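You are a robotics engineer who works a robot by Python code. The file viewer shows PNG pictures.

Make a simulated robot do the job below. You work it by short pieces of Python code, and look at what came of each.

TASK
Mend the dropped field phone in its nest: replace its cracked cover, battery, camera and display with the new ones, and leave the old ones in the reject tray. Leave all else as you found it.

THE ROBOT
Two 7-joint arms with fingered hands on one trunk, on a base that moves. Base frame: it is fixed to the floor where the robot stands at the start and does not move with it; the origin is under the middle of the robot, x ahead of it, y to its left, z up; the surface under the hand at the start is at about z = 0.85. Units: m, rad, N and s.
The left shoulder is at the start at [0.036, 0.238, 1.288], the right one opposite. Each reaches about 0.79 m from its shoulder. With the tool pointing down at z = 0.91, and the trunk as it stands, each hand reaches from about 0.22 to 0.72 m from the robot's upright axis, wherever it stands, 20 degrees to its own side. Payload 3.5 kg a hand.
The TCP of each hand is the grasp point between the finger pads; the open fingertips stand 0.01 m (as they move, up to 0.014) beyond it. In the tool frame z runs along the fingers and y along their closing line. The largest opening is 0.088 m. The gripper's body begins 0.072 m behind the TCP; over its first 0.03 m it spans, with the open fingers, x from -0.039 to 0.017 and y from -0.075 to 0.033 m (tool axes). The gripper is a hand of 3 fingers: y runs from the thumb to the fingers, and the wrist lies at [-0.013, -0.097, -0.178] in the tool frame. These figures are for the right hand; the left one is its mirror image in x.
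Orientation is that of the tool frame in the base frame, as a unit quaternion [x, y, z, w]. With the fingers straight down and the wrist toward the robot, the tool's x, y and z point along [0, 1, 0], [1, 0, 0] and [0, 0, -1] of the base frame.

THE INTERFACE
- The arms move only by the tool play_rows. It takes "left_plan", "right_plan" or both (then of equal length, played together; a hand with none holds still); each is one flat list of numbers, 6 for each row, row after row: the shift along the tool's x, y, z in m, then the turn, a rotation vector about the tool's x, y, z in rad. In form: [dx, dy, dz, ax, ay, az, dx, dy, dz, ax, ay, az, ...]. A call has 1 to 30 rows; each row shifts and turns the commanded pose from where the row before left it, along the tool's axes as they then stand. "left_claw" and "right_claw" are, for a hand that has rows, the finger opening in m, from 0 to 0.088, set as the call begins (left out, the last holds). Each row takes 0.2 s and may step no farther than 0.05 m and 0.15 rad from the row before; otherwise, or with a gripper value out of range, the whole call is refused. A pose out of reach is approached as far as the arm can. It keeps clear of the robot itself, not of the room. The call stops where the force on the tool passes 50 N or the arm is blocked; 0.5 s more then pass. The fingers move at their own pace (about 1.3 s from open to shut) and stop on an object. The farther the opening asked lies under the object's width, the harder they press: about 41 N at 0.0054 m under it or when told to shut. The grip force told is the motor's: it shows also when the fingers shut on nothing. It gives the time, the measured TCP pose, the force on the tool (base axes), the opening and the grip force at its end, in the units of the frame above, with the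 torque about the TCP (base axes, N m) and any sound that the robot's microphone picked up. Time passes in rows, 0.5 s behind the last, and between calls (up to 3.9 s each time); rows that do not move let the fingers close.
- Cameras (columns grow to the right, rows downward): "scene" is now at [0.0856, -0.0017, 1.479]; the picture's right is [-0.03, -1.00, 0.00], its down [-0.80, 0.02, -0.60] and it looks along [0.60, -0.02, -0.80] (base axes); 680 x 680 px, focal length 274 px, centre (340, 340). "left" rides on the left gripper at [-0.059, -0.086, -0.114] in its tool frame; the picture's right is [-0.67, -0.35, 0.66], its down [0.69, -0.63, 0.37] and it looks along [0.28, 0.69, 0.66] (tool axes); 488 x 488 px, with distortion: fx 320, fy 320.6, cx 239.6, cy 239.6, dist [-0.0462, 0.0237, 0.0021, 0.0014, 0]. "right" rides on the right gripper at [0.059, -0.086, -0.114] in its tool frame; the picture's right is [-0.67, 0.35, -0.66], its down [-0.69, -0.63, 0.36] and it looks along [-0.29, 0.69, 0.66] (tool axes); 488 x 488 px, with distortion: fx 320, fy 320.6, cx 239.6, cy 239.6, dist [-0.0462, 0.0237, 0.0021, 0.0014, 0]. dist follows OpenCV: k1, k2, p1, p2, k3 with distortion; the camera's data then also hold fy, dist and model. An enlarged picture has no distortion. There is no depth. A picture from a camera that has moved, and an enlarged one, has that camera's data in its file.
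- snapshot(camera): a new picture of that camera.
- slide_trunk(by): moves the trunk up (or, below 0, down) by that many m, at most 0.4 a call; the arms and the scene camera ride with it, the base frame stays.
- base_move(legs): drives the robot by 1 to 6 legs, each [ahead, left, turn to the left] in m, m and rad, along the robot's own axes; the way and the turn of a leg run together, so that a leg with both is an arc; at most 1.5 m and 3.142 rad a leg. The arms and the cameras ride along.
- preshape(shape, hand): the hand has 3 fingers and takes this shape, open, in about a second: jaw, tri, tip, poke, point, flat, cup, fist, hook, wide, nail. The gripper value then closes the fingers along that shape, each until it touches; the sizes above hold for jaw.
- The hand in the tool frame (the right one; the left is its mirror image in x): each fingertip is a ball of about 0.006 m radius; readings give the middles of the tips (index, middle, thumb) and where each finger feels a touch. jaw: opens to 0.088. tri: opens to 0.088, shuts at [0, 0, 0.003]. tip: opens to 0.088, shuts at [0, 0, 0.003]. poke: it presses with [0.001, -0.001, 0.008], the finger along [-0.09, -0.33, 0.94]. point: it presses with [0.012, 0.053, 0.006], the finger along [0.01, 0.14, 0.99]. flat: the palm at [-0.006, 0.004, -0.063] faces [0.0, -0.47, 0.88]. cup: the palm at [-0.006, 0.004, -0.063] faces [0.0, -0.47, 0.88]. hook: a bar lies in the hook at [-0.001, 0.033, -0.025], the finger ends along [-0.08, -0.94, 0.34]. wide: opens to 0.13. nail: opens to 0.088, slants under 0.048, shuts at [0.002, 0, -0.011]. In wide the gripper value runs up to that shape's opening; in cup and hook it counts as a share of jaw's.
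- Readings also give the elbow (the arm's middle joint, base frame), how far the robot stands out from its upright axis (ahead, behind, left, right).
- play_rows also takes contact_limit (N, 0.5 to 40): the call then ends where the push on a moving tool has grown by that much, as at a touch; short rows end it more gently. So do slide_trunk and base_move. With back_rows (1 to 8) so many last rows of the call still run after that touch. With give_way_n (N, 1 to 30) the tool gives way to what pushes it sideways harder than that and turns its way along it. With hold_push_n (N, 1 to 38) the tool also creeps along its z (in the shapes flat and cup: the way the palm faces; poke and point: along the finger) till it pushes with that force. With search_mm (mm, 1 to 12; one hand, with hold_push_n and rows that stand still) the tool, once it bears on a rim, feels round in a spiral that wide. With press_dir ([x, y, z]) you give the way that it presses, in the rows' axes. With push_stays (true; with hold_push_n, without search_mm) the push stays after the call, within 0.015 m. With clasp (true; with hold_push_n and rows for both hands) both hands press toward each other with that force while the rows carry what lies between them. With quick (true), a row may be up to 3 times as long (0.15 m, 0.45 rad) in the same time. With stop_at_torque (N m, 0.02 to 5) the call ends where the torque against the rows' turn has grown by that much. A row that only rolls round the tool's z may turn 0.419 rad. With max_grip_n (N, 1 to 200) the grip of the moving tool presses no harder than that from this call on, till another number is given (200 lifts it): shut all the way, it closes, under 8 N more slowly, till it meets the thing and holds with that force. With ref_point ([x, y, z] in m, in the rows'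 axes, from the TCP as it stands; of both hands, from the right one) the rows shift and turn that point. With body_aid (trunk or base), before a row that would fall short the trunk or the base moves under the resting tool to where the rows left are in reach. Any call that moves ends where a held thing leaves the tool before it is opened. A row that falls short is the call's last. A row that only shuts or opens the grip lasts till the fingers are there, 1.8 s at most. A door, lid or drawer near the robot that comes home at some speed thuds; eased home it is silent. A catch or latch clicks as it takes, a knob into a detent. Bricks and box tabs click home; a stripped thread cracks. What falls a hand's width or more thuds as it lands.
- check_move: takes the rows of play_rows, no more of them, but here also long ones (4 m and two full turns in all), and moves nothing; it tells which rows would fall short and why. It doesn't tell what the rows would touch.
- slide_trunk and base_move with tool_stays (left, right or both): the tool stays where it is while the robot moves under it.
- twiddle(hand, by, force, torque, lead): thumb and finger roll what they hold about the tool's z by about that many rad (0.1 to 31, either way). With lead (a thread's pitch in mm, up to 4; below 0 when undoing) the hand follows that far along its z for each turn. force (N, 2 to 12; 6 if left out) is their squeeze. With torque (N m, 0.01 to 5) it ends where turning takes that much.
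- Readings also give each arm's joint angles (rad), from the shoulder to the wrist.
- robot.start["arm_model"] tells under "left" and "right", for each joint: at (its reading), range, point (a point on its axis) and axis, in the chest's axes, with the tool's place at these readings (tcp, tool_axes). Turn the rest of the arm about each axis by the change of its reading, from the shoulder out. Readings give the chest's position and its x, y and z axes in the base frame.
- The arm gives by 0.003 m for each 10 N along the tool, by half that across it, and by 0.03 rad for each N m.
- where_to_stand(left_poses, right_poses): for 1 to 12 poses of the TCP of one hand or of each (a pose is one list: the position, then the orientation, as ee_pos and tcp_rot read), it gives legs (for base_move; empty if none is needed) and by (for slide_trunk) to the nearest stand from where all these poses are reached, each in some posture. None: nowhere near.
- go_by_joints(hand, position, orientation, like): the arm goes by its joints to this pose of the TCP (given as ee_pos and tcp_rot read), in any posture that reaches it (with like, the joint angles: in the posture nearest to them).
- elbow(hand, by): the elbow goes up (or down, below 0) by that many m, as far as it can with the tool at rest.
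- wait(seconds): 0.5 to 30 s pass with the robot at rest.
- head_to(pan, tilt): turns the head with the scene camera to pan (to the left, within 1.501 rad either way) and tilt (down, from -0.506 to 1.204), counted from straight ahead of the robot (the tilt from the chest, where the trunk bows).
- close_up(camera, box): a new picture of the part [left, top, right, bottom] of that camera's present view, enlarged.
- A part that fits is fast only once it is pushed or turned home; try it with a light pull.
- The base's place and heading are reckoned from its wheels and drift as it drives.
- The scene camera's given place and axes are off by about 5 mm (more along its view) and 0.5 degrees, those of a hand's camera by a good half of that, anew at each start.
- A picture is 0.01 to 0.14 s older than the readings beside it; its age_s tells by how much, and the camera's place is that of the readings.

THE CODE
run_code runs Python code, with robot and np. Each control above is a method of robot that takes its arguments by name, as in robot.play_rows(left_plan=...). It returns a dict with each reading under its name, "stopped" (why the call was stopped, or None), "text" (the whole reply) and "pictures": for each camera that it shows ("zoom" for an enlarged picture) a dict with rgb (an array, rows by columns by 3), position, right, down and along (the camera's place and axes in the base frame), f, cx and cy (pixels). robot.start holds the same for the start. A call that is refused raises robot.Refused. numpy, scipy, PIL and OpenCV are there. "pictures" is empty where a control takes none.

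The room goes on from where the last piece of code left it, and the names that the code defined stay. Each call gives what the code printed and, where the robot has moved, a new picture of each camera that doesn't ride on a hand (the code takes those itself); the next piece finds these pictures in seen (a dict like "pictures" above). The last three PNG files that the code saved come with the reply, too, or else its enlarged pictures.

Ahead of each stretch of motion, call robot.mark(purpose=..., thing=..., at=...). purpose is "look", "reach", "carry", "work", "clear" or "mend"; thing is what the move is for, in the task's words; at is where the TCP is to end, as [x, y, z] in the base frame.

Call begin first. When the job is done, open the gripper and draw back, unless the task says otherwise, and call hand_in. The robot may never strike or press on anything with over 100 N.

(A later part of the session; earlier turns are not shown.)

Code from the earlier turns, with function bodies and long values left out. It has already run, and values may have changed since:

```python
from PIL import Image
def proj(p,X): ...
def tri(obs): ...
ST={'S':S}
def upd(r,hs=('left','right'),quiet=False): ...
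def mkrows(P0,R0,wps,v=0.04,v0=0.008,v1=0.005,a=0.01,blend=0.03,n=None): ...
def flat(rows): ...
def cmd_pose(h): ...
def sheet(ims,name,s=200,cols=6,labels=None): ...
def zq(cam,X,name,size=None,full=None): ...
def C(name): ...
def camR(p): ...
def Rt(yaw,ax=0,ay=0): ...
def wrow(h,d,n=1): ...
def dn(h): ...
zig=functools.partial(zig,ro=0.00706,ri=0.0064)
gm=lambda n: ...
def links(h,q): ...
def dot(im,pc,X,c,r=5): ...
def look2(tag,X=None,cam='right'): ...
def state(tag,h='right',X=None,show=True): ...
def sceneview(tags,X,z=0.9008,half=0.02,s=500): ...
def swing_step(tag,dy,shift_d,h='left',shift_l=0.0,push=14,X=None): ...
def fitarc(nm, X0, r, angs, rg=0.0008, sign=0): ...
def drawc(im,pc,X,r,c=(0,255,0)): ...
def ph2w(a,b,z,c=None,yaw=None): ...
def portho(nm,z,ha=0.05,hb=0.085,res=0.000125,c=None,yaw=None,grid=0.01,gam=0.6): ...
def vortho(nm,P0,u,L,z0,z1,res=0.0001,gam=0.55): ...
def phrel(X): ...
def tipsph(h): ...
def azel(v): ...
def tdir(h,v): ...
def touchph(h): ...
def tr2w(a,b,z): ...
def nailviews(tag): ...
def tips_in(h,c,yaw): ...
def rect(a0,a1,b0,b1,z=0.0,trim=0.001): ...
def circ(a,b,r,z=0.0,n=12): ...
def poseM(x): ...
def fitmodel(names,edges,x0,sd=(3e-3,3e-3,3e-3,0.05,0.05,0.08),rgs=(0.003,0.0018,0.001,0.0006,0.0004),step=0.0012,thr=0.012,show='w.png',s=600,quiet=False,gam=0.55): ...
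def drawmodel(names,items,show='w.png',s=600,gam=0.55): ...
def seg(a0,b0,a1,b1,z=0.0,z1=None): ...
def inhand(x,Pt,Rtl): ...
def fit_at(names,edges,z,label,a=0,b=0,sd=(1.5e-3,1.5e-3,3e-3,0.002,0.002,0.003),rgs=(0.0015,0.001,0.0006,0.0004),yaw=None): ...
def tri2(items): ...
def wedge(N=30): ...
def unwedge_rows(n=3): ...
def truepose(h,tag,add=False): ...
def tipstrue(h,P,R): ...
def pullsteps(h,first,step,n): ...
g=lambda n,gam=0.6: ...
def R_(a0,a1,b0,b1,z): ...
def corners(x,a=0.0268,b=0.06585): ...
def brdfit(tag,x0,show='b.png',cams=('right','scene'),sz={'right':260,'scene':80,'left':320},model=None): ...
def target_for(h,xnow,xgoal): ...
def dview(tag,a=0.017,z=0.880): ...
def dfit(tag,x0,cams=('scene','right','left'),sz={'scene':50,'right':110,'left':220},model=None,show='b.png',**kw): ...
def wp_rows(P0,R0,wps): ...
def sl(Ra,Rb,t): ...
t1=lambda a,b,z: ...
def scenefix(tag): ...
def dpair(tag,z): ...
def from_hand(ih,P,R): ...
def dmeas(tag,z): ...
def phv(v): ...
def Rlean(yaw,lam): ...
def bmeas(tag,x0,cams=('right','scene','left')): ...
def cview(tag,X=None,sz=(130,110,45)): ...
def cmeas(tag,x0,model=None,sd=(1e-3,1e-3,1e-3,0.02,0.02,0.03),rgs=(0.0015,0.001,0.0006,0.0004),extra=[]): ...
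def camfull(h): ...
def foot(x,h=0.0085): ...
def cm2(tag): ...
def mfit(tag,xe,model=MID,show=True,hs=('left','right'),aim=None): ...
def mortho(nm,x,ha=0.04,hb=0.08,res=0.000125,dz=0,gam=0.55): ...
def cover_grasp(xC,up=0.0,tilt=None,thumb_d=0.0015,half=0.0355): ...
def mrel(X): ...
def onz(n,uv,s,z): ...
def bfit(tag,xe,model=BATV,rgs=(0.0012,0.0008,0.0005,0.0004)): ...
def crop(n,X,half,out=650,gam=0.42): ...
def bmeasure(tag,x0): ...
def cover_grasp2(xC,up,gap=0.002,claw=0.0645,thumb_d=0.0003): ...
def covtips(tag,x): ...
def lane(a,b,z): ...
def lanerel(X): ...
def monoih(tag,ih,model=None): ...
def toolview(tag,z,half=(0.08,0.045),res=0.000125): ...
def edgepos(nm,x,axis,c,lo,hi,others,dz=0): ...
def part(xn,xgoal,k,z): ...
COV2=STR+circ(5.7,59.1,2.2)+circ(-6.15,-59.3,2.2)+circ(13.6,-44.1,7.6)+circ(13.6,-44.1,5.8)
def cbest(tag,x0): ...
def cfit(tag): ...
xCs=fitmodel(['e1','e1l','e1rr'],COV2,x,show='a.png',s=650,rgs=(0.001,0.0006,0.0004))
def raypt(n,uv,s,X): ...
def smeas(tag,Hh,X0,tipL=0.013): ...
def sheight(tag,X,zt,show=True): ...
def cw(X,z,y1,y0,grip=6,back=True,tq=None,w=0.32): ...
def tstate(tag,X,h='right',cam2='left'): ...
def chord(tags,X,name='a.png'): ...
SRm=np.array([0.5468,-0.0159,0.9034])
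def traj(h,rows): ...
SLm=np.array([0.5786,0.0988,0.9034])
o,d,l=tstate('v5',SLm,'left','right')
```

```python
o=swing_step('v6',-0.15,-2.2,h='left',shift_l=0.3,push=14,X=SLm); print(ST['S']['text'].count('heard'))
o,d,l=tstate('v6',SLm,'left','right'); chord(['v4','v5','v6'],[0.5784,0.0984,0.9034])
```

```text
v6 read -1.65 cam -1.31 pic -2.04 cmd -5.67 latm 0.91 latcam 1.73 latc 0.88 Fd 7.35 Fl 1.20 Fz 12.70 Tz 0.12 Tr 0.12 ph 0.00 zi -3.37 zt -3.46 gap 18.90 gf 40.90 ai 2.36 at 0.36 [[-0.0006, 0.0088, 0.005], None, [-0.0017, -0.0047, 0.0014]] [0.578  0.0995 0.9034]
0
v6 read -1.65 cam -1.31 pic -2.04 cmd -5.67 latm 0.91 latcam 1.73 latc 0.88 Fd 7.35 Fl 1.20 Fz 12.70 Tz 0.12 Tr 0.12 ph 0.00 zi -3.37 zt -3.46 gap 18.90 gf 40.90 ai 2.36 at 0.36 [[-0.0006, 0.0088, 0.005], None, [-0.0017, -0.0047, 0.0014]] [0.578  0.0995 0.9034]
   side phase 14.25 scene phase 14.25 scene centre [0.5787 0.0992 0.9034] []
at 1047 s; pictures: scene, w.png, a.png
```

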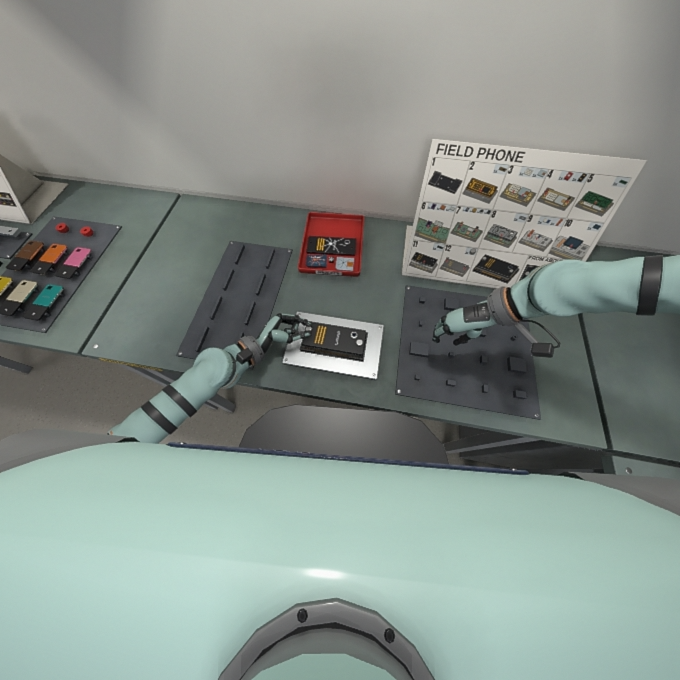

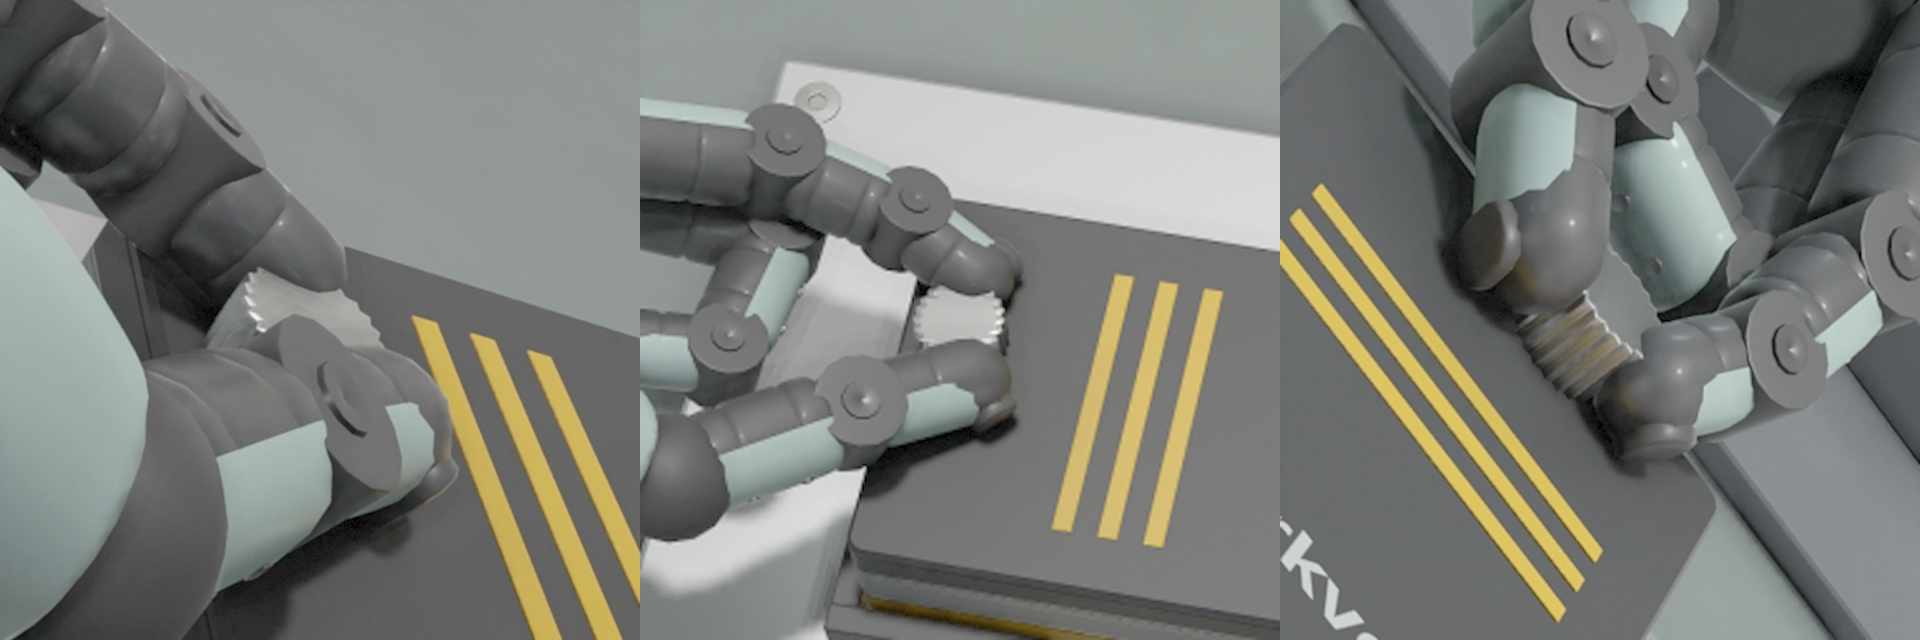

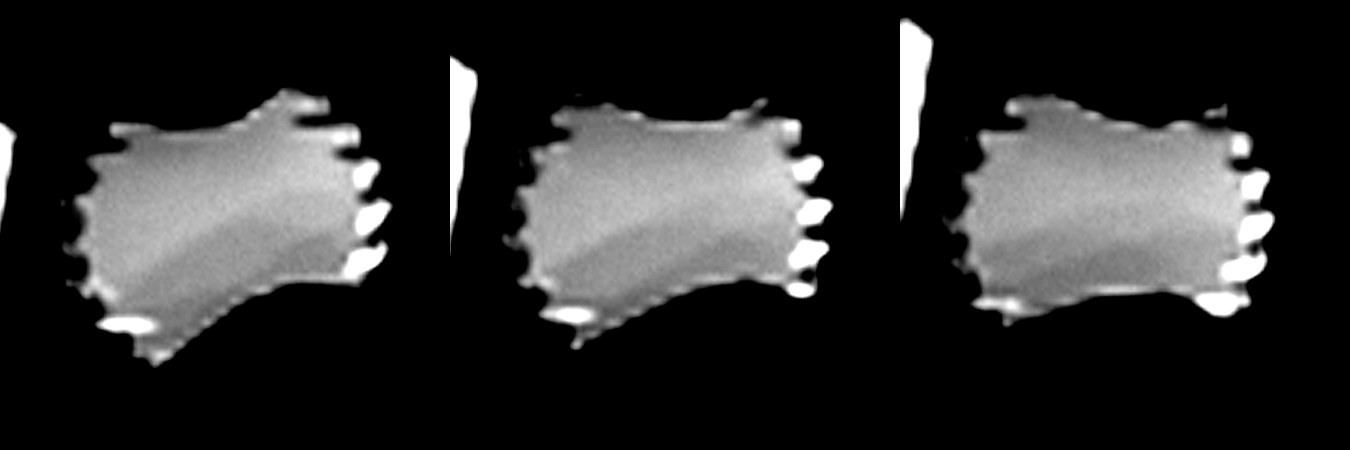

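```python
o=swing_step('v7',-0.16,-0.5,h='left',shift_l=0.0,push=14,X=SLm); print(ST['S']['text'].count('heard'))
o,d,l=tstate('v7',SLm,'left','right'); chord(['v5','v6','v7'],[0.5784,0.0984,0.9034])
```

```text
v7 read -1.92 cam -2.58 pic -1.26 cmd -6.14 latm 0.90 latcam 2.66 latc 0.88 Fd 8.74 Fl 0.93 Fz 14.80 Tz 0.15 Tr 0.18 ph 8.25 zi -3.41 zt -2.41 gap 18.74 gf 41.30 ai 2.09 at 0.08 [[-0.0005, 0.0091, 0.0033], None, [-0.002, -0.0045, 0.0013]] [0.5793 0.0974 0.9034]
0
v7 read -1.92 cam -2.58 pic -1.26 cmd -6.14 latm 0.90 latcam 2.71 latc 0.88 Fd 8.74 Fl 0.93 Fz 14.80 Tz 0.15 Tr 0.18 ph 8.25 zi -3.41 zt -2.41 gap 18.74 gf 41.30 ai 2.09 at 0.08 [[-0.0005, 0.0091, 0.0033], None, [-0.002, -0.0045, 0.0013]] [0.5794 0.0974 0.9034]
   side phase 8.25 scene phase 7.5 scene centre [0.5786 0.0992 0.9034] []
at 1048 s; pictures: scene, w.png, a.png
```

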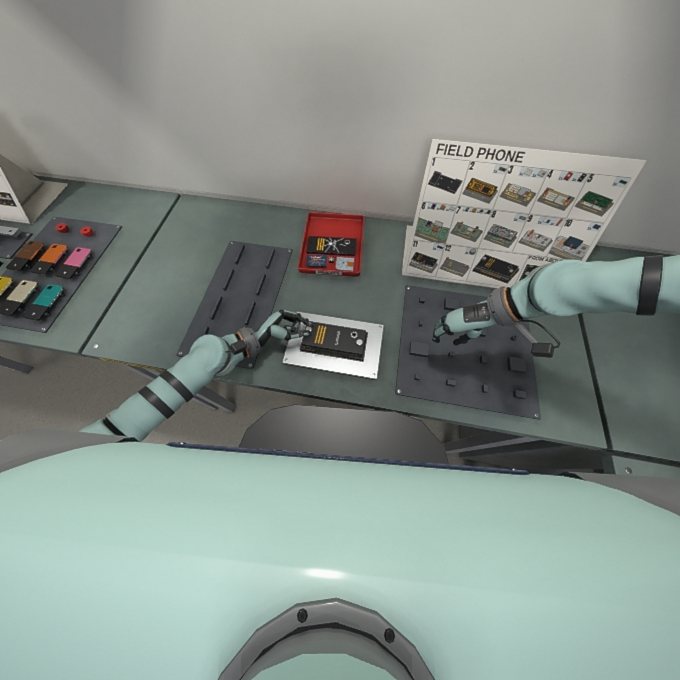

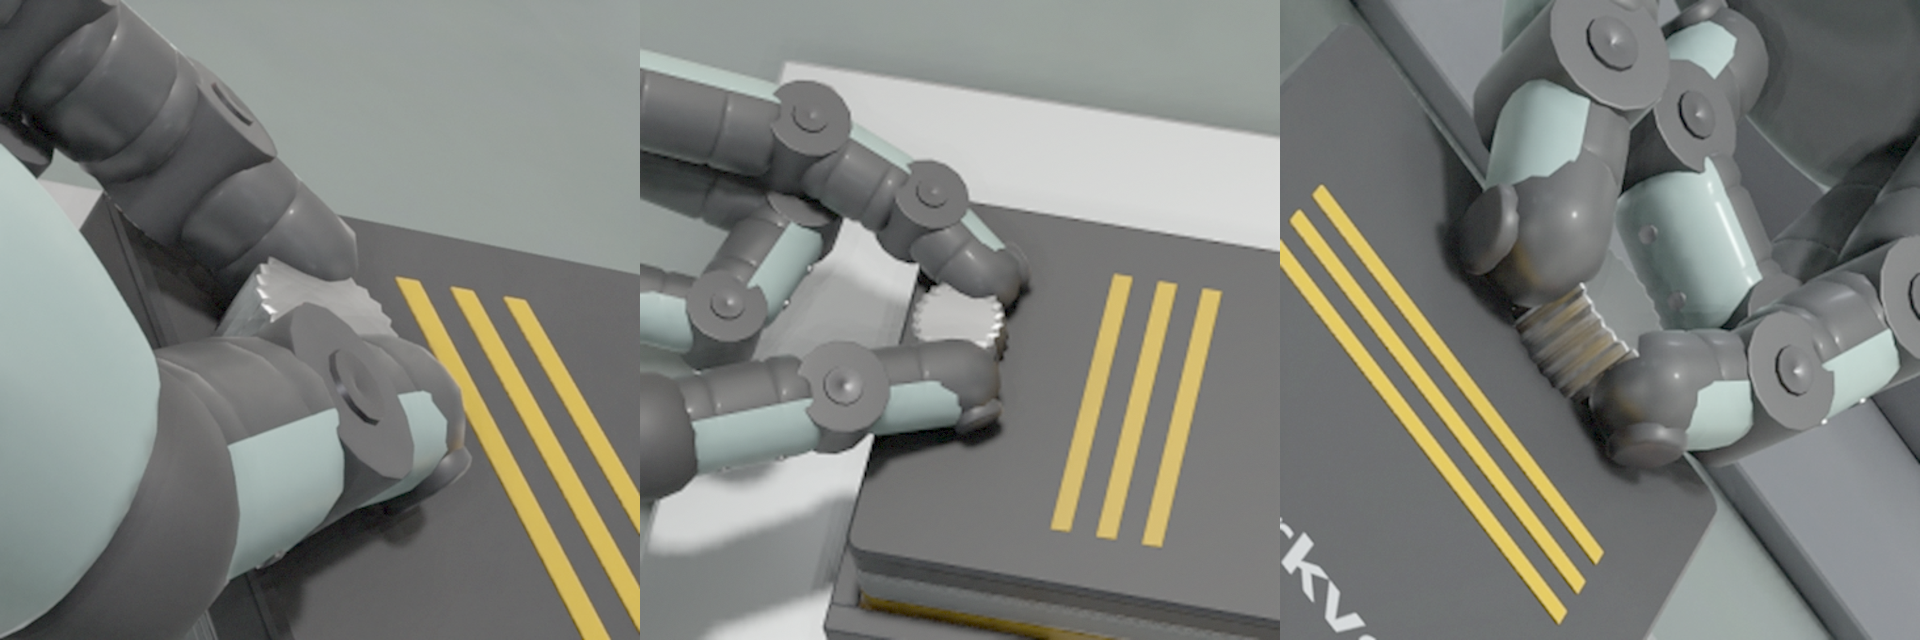

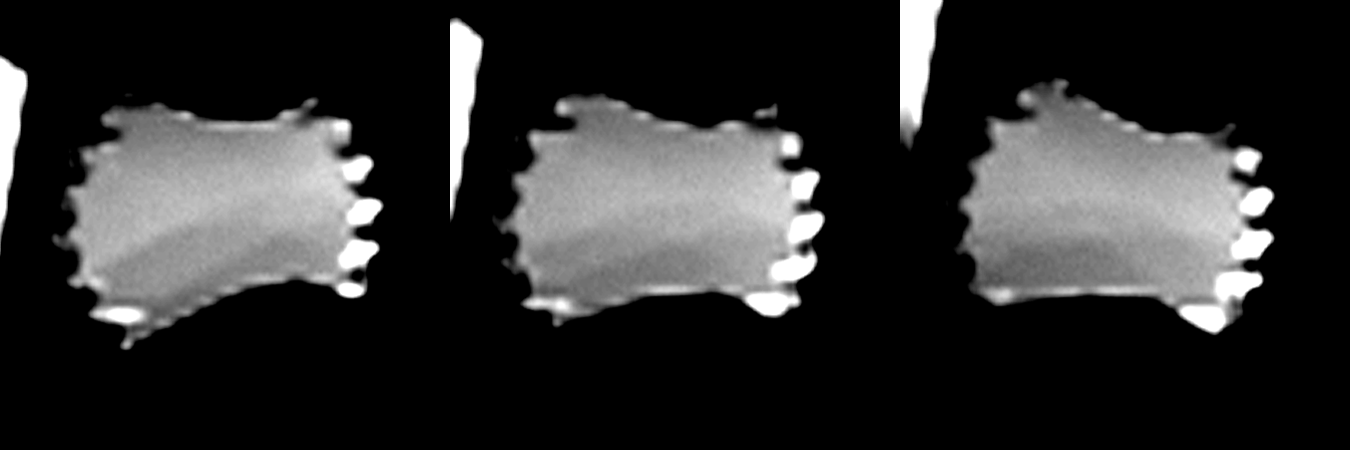

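```python
o=swing_step('v8',-0.15,0.0,h='left',shift_l=0.0,push=14,X=SLm); print(ST['S']['text'].count('heard'),ST['S']['left_ft_torque'])
o,d,l=tstate('v8',SLm,'left','right'); chord(['v6','v7','v8'],[0.5784,0.0984,0.9034])
```

```text
v8 read -1.47 cam -1.22 pic -1.17 cmd -6.19 latm 1.10 latcam 1.18 latc 0.84 Fd 7.04 Fl 0.87 Fz 14.40 Tz 0.19 Tr 0.19 ph 3.00 zi -3.04 zt -1.58 gap 19.87 gf 40.50 ai 1.07 at 1.57 [[0.0001, 0.0084, 0.0046], None, [-0.0033, -0.0056, 0.0009]] [0.5792 0.0986 0.9034]
0 [-0.14, -0.18, 0.18]
v8 read -1.47 cam -1.22 pic -1.17 cmd -6.19 latm 1.10 latcam 1.18 latc 0.84 Fd 7.04 Fl 0.87 Fz 14.40 Tz 0.19 Tr 0.19 ph 3.00 zi -3.04 zt -1.58 gap 19.87 gf 40.50 ai 1.07 at 1.57 [[0.0001, 0.0084, 0.0046], None, [-0.0033, -0.0056, 0.0009]] [0.5792 0.0986 0.9034]
   side phase 1.5 scene phase 2.25 scene centre [0.5788 0.0992 0.9034] []
at 1049 s; pictures: scene, w.png, a.png
```

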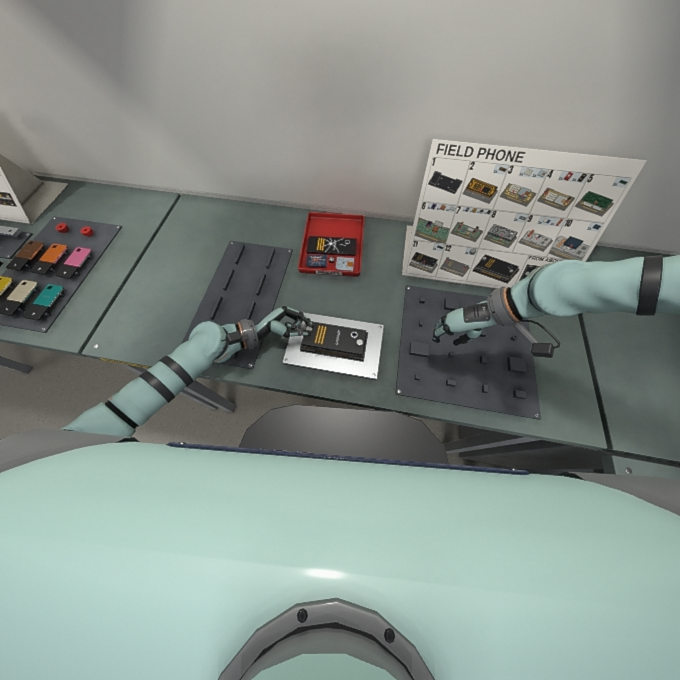

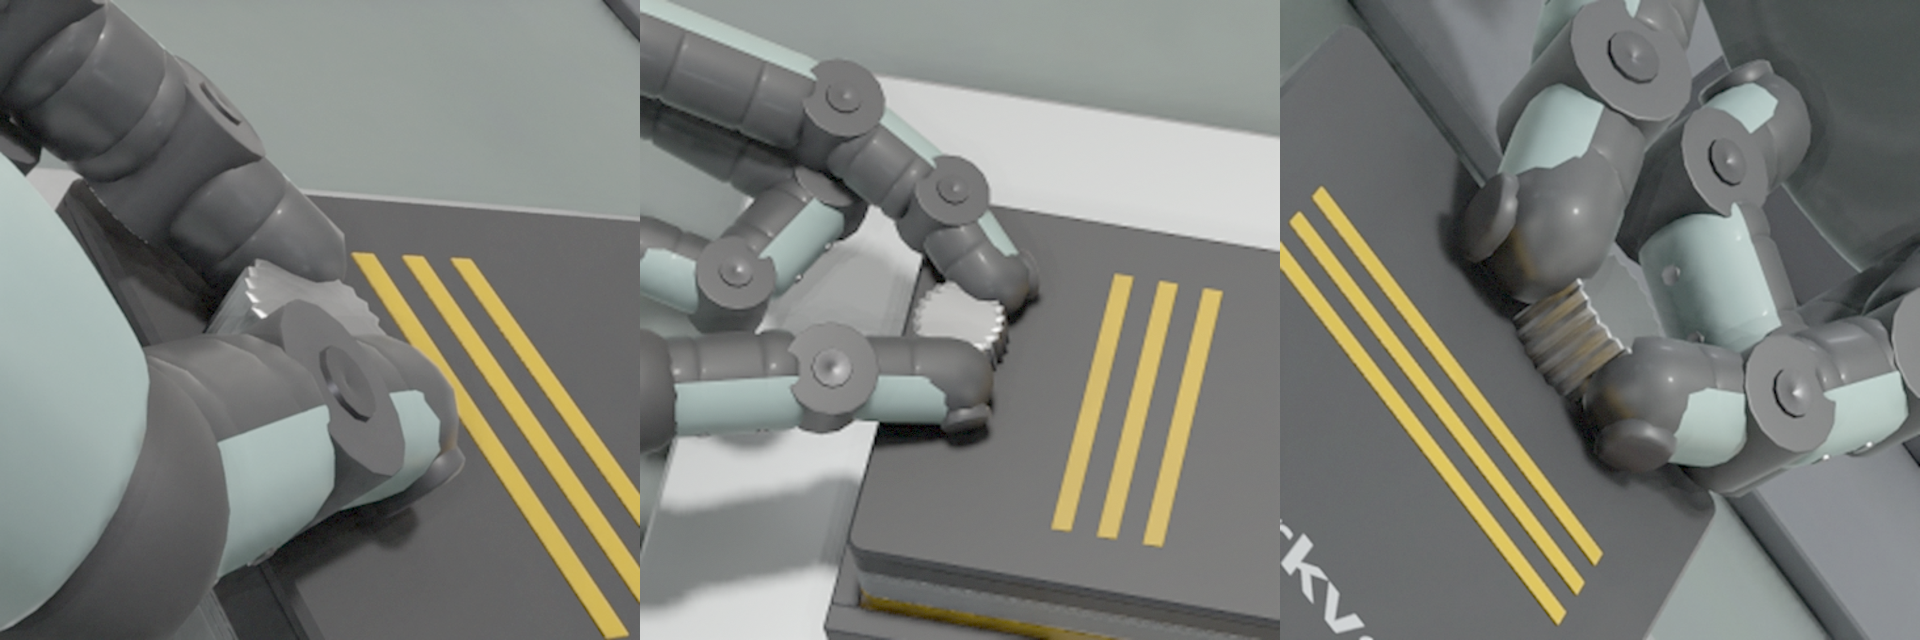

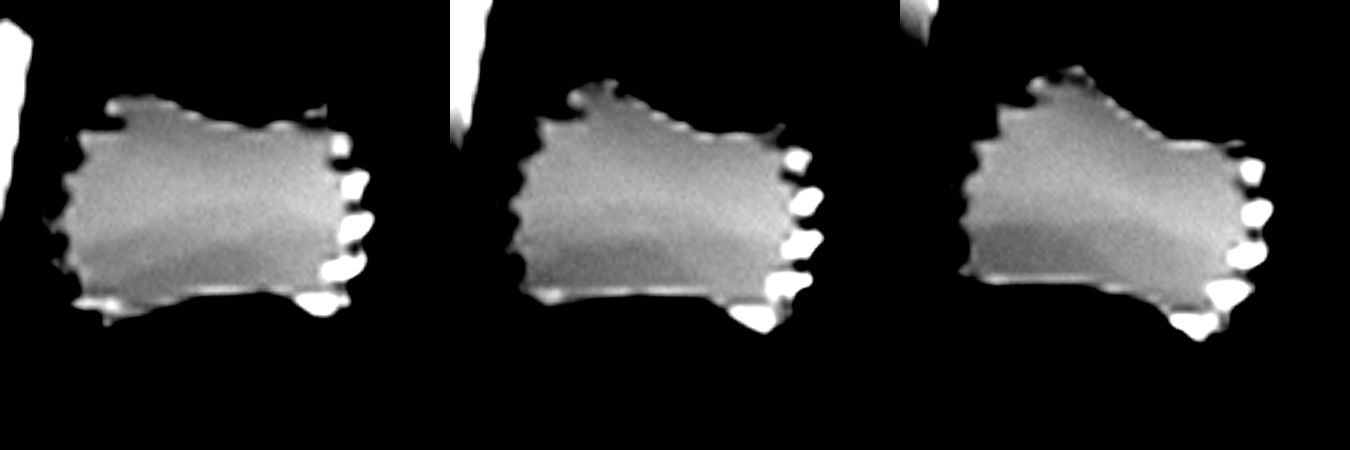

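```python
P0,R0=cmd_pose('left'); print(P0)
rel=np.array(wrow('left',0.002*d+[0,0,0.0012],1)+wrow('left',0.001*d+[0,0,0.0018],1)+wrow('left',[0,0,0.003],1)).reshape(-1,6)
P1=P0+0.003*d+[0,0,0.006]; LF=np.array([0.57,0.28,0.97])
wl=[(P1+[0,0,0.025],R0),(LF,Rt(-0.9,0,-0.45))]
mv=mkrows(P1,R0,wl,v=0.04,v0=0.008,v1=0.006,a=0.009,blend=0.018)
rows=np.vstack([rel,mv]); t=robot.check_move(left_plan=flat(rows))['text']; print(len(rows),t[:100]); assert t.startswith('every row')
robot.mark(purpose='clear',thing='left thumb screw and the mended phone',at=[float(v) for v in LF])
r=upd(robot.play_rows(left_plan=flat(rows),left_claw=0.04,max_grip_n=6))
truepose('left','z0L'); truepose('right','z0R')
Xc=ph2w(0,0,0.888); zq('scene',Xc,'z0s',100); zq('left',Xc,'z0l',170); zq('right',Xc,'z0r',170)
sheet([g('z0s',0.6),g('z0l',0.55),g('z0r',0.55)],'a.png',660,3)
```

```text
[0.5793 0.105  0.8946]
17 every row is in reach
left fingertips at the last pose, as now bent (base frame): [[0.574, 0.27, 0.9
t 1053.2 stopped: None
left [0.5695 0.2804 0.97  ] yaw -0.899 zax [-0.343 -0.272 -0.899] F [-0.4, 0.3, 0.1] T [-0.01, 0.01, -0.01] w 0.0408 gf 0.2 q [ 0.2   1.29 -0.47  1.92  2.2  -1.1  -0.15] tips [[0.0001, 0.0264, 0.0025], [0.0064, -0.0032, -0.04], [-0.0005, -0.028, 0.0025]]
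right [ 0.5324 -0.19    0.9487] yaw 1.453 zax [-0.002  0.    -1.   ] F [-0.3, -0.1, 0.0] T [-0.01, -0.03, 0.04] w 0.0261 gf 0.0 q [ 1.33  1.33 -1.89  2.11  2.05 -0.44 -0.82] tips [[-0.0001, 0.0189, 0.0027], [-0.0072, -0.004, -0.0401], [0.0007, -0.0194, 0.0019]]
  | left joints allow a turn about the tool's z of: [1.047, -2.094]
z0L left 3 bolts; true TCP (phone frame) [-0.0314  0.2377  0.9698] cmd [-0.0321  0.2366  0.9702]
z0R right 3 bolts; true TCP (phone frame) [ 0.0076 -0.232   0.9488] cmd [ 0.0063 -0.2332  0.95  ]
at 1053 s; pictures: scene, a.png
```

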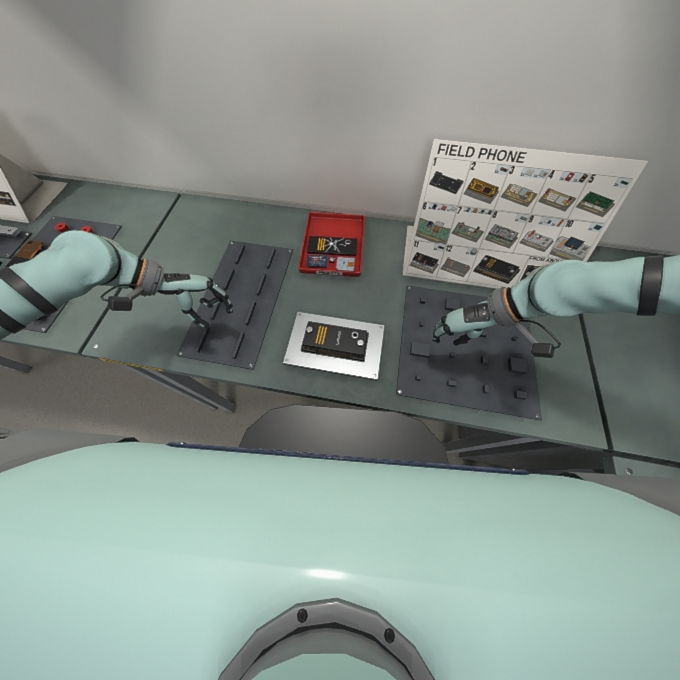

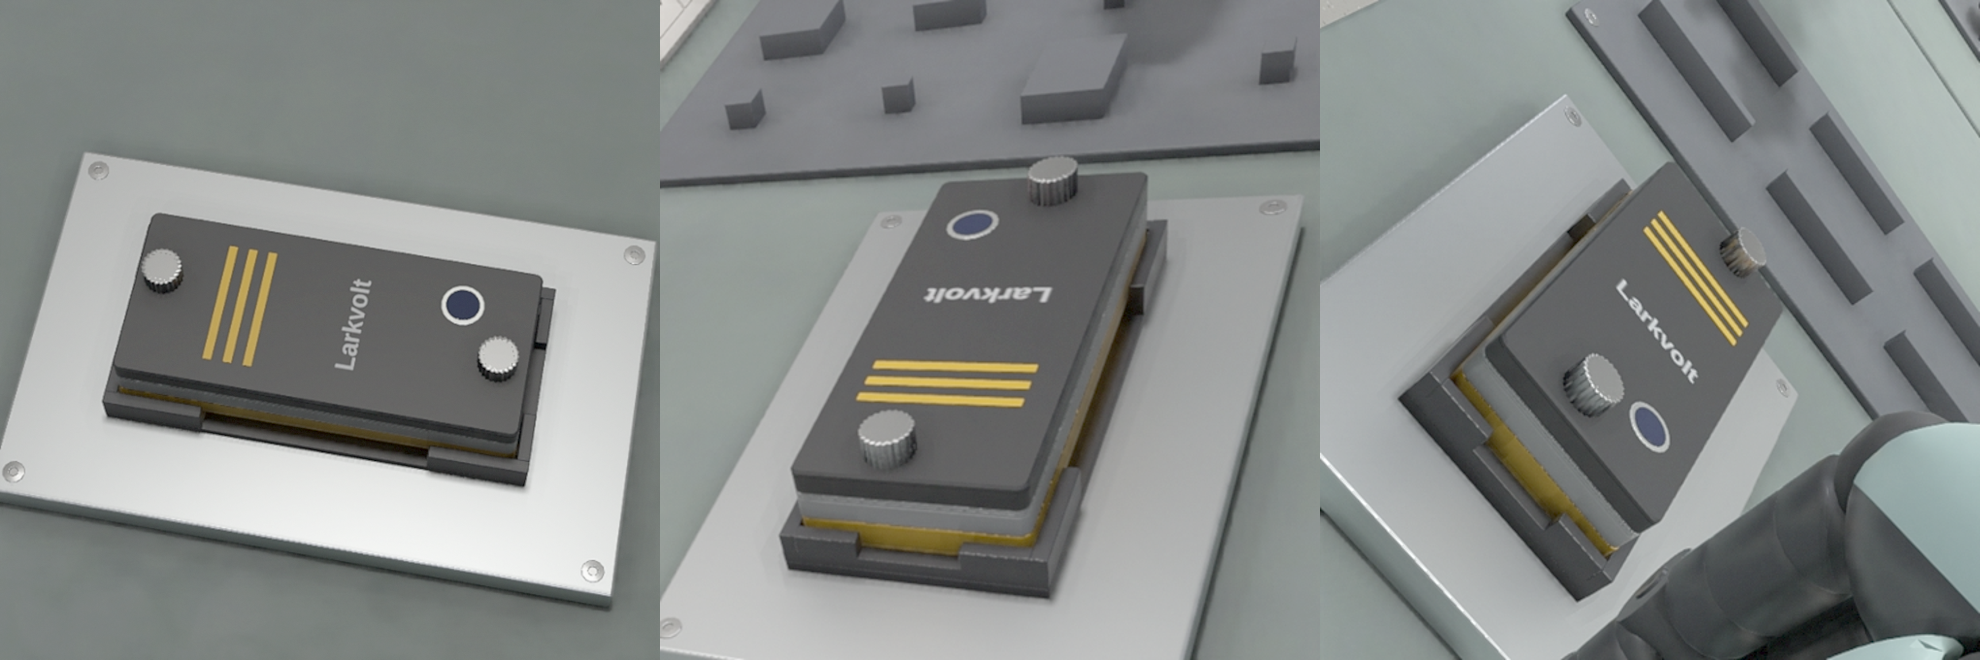

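```python
xF=fitmodel(['z0s','z0l','z0r'],COV2,xCs,show=None,rgs=(0.001,0.0006,0.0004)); print(xF,phrel(xF[:3]))
for nm,X in (('R',SRm),('L',SLm)):
    zq('scene',X,'z1s'+nm,20); cam='right' if nm=='R' else 'left'; zq(cam,X,'z1h'+nm,45)
    Ys,phs,_=zig('z1s'+nm,X,search=0.003); Yh,phh,_=zig('z1h'+nm,X,search=0.003)
    Xt,e=tri([(C('z1h'+nm),*proj(C('z1h'+nm),Yh)[0]),(C('z1s'+nm),*proj(C('z1s'+nm),Ys)[0])]); print(nm,Xt,e,'above cover',(Xt[2]-xF[2])*1000)
def cu(cam,box): return robot.close_up(camera=cam,box=[float(b) for b in box])['pictures']['zoom']['rgb']
gm=lambda im,gam=0.7:(255*(im/255.)**gam).astype(np.uint8)
sheet([gm(cu('scene',(288,200,378,290))),gm(cu('scene',(165,230,305,370))),gm(cu('scene',(392,272,552,432)))],'a.png',660,3)
sheet([cu('scene',(400,135,530,265)),cu('scene',(520,150,650,280)),cu('scene',(400,200,500,300)),cu('scene',(490,210,590,310))],'b.png',800,2)
```

```text
fit [0.5631 0.0414 0.8955] tilt [ 0.001 -0.001] yaw -0.1695 sd [0.09 0.03 0.03] [0.001 0.002 0.002] inl 815/861/900
[ 0.5631  0.0414  0.8955  0.0013 -0.0012 -0.1695] [0.0006 0.0004 0.8955]
z1sR phase 9.0 centre [ 0.5466 -0.0159  0.9034] contrast 5.19
z1hR phase 9.75 centre [ 0.5467 -0.016   0.9034] contrast 4.94
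R [ 0.5467 -0.016   0.9034] [0.0, 0.0] above cover 7.825970685703121
z1sL phase 2.25 centre [0.5786 0.0991 0.9034] contrast 5.09
z1hL phase 2.25 centre [0.5788 0.0996 0.9034] contrast 5.54
L [0.5789 0.0991 0.903 ] [0.1, 0.1] above cover 7.483772288665591
at 1053 s; pictures: a.png, b.png
```

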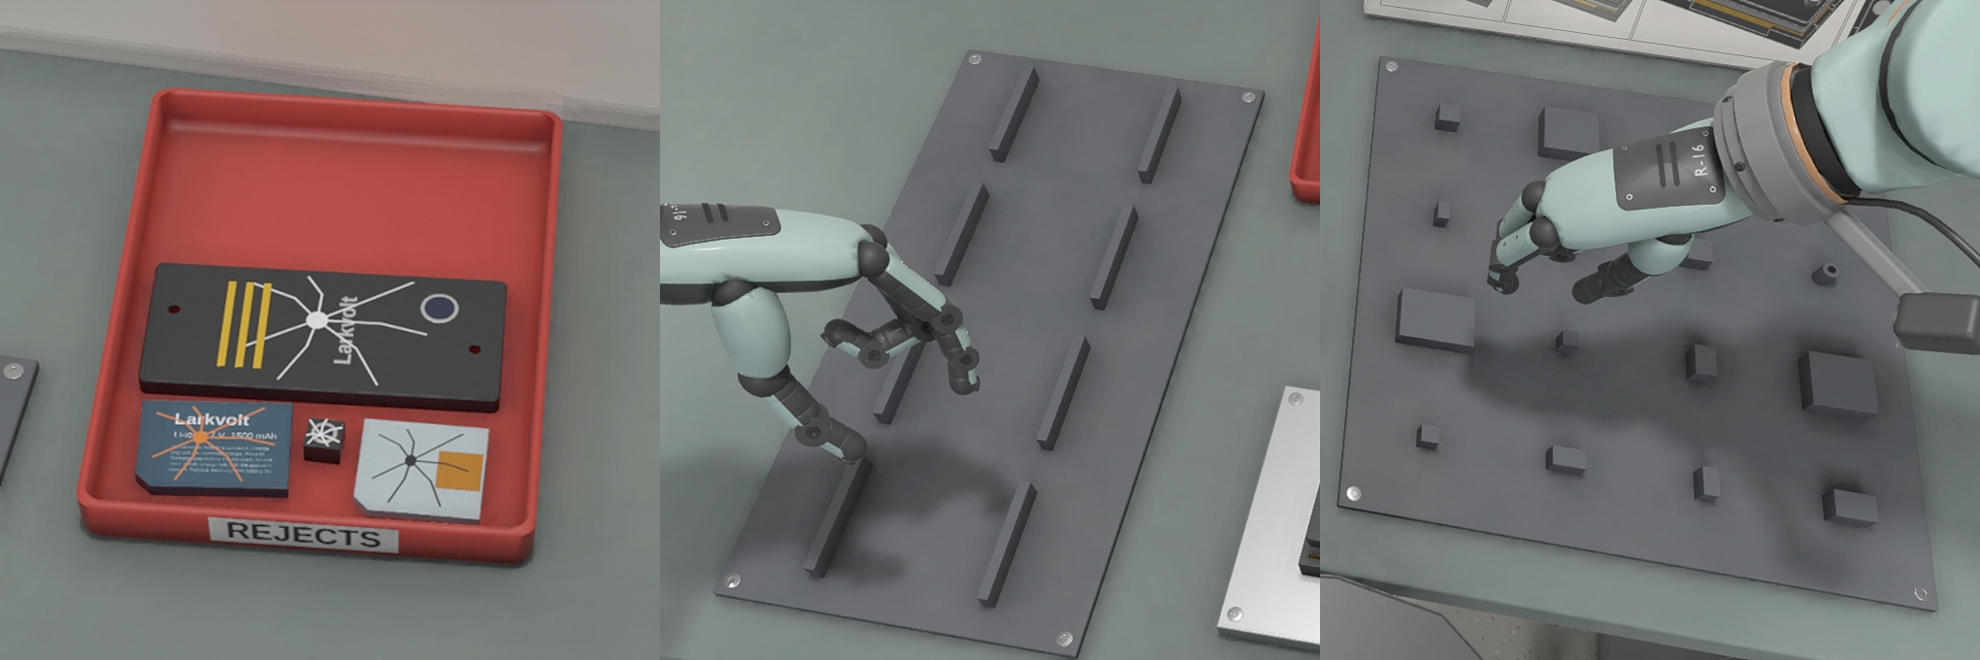

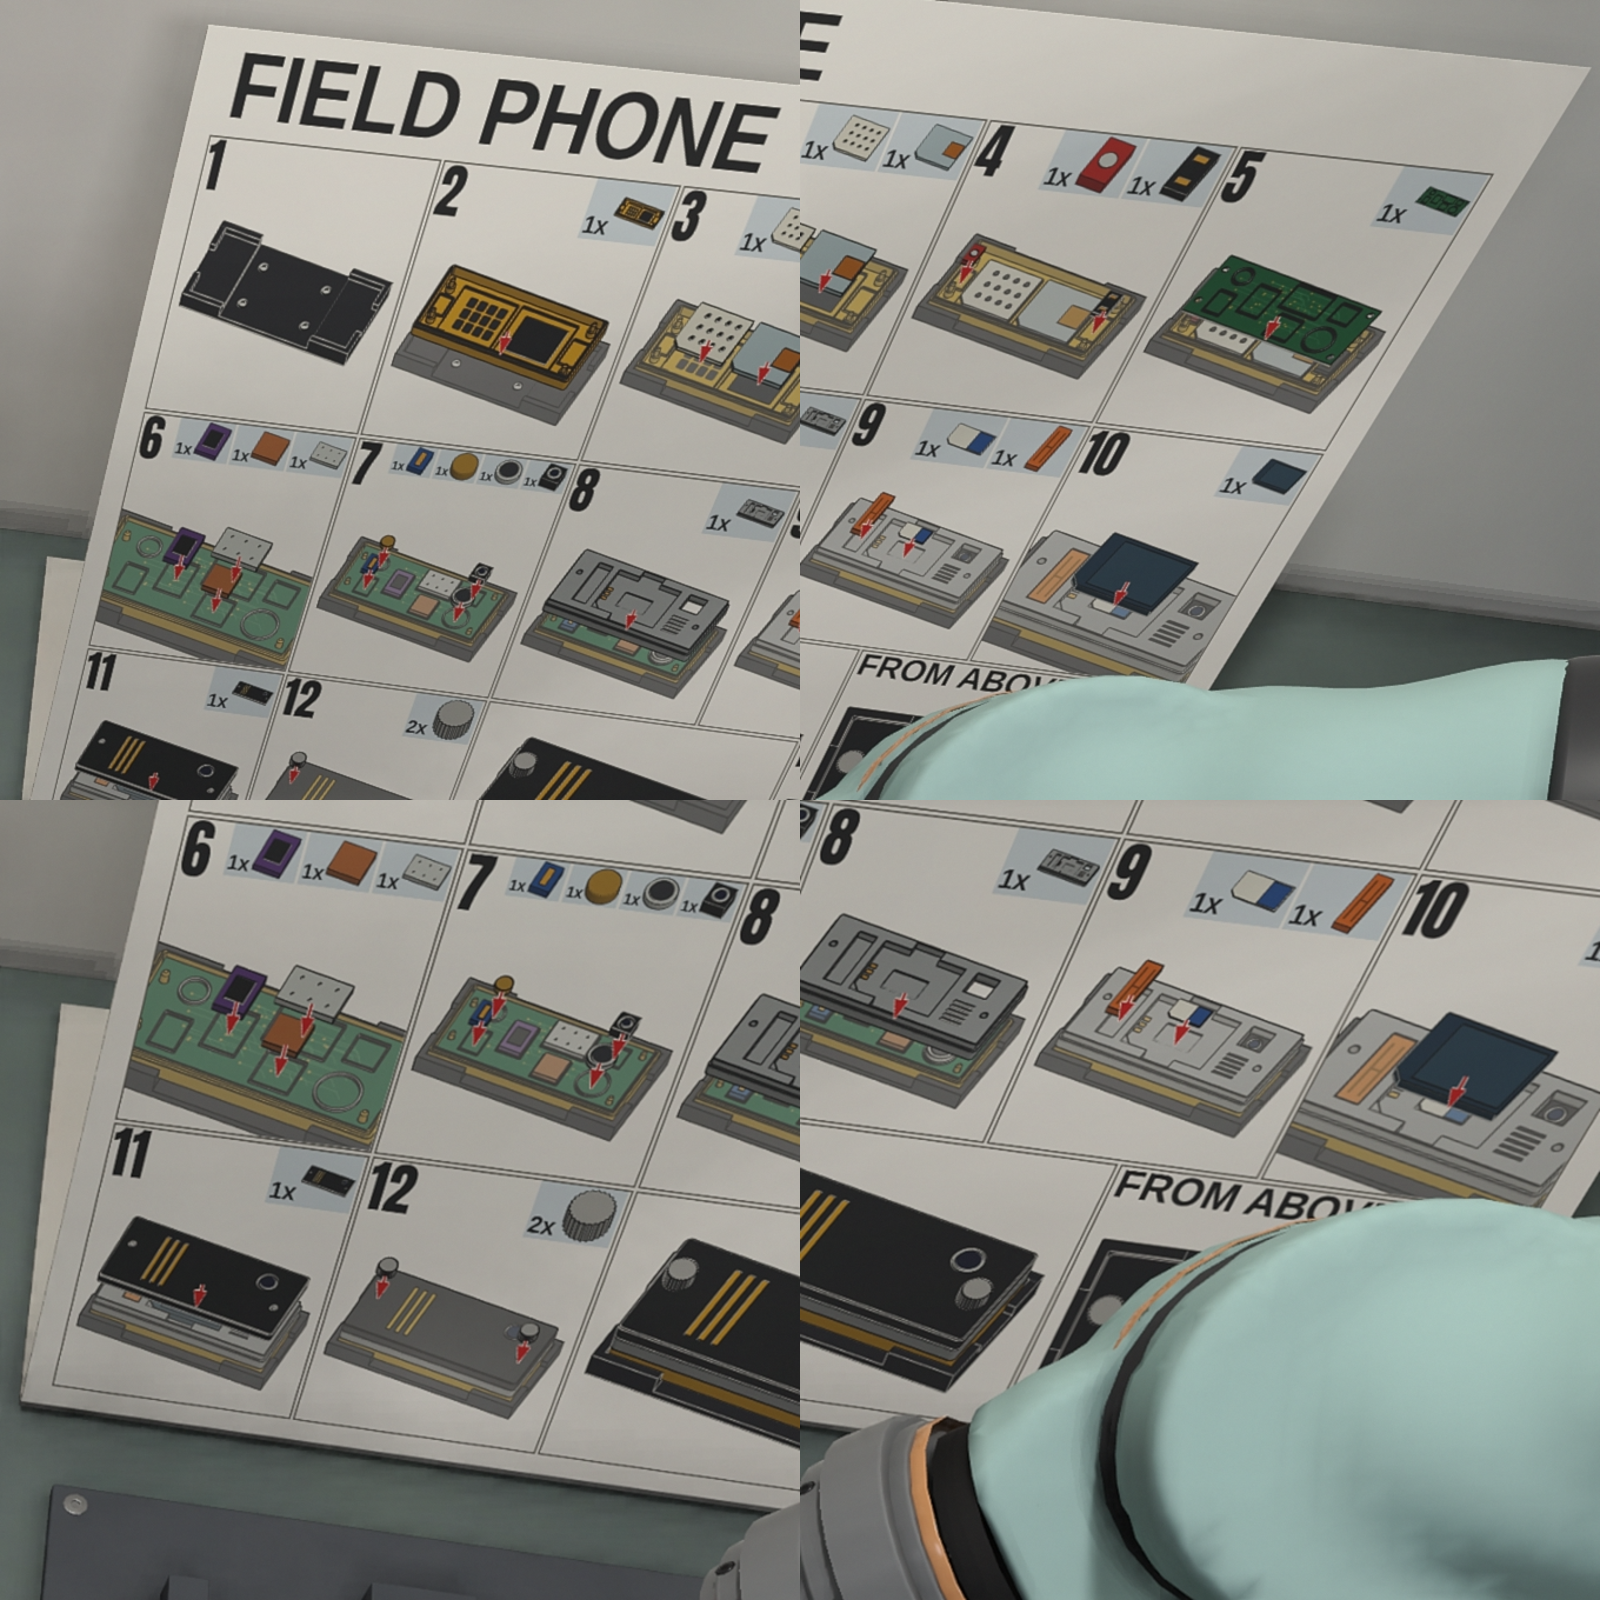

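```python
Pl,Rl=cmd_pose('left'); Pr,Rr=cmd_pose('right')
a=mkrows(Pl,Rl,[(Pl+[-0.04,0.01,0.05],Rl)],n=6); b=mkrows(Pr,Rr,[(Pr+[-0.03,-0.04,0.06],Rr)],n=6)
t=robot.check_move(left_plan=flat(a),right_plan=flat(b))['text']; print(t[:60]); assert t.startswith('every row')
robot.mark(purpose='clear',thing='mended phone',at=[float(v) for v in Pr+[-0.03,-0.04,0.06]])
r=upd(robot.play_rows(left_plan=flat(a),right_plan=flat(b),left_claw=0.088,right_claw=0.088))
Image.fromarray(gm(cu('scene',(255,195,445,385)))).resize((900,900)).save('a.png')
```

```text
every row is in reach
left fingertips at the last pose, as n
t 1054.8 stopped: None
left [0.5277 0.2885 1.0179] yaw -0.900 zax [-0.343 -0.271 -0.899] F [0.9, 0.3, 0.5] T [-0.01, 0.01, 0.01] w 0.0771 gf 0.0 q [ 0.02  1.51 -0.32  2.11  2.32 -1.   -0.18] tips [[0.0007, 0.0491, 0.0019], [0.0064, -0.0032, -0.04], [-0.0002, -0.0496, 0.0009]]
right [ 0.5007 -0.2293  1.0086] yaw 1.453 zax [-0.002  0.    -1.   ] F [-0.5, 1.0, 0.6] T [0.0, 0.03, 0.02] w 0.0795 gf 0.0 q [ 1.37  1.61 -1.82  2.26  2.23 -0.62 -0.91] tips [[-0.0005, 0.0445, 0.0027], [-0.0075, -0.0042, -0.039], [0.0003, -0.0498, 0.0005]]
  | left joints allow a turn about the tool's z of: [0.873, -1.92]
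  | right joints allow a turn about the tool's z of: [0.175, -3.665]
at 1055 s; pictures: scene, a.png
```

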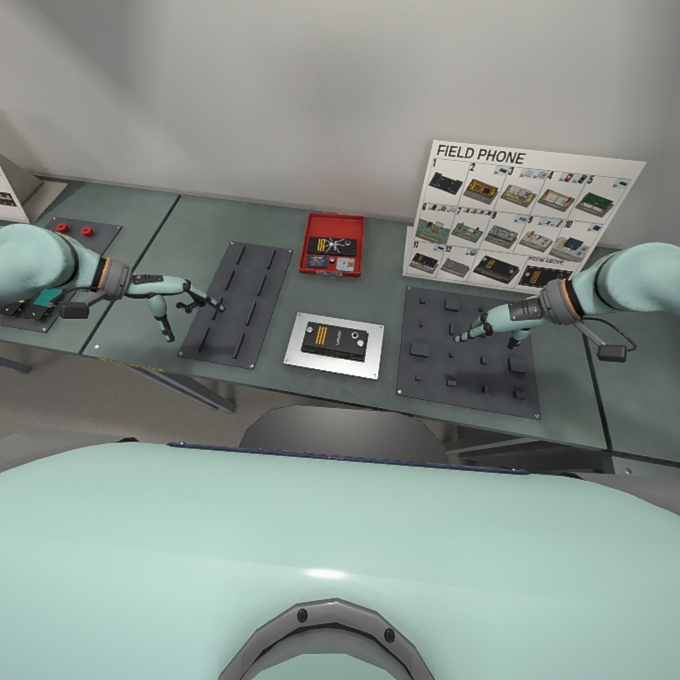

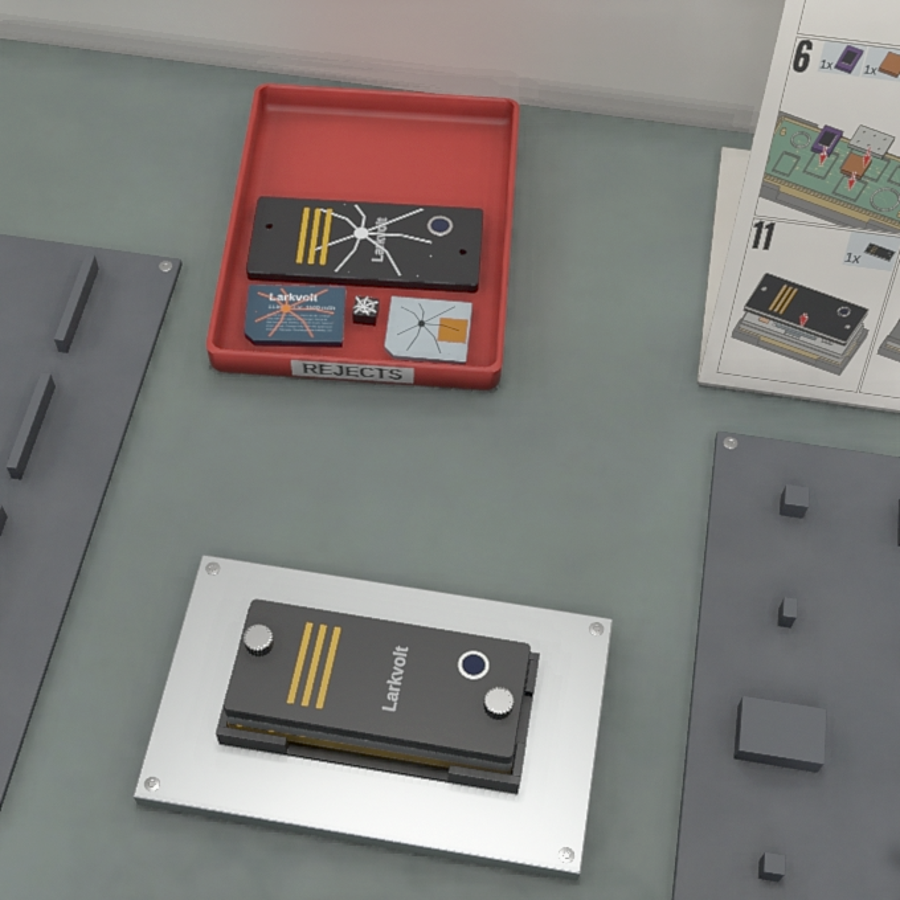

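Request:
hand_in()

```text
Handed in.
```

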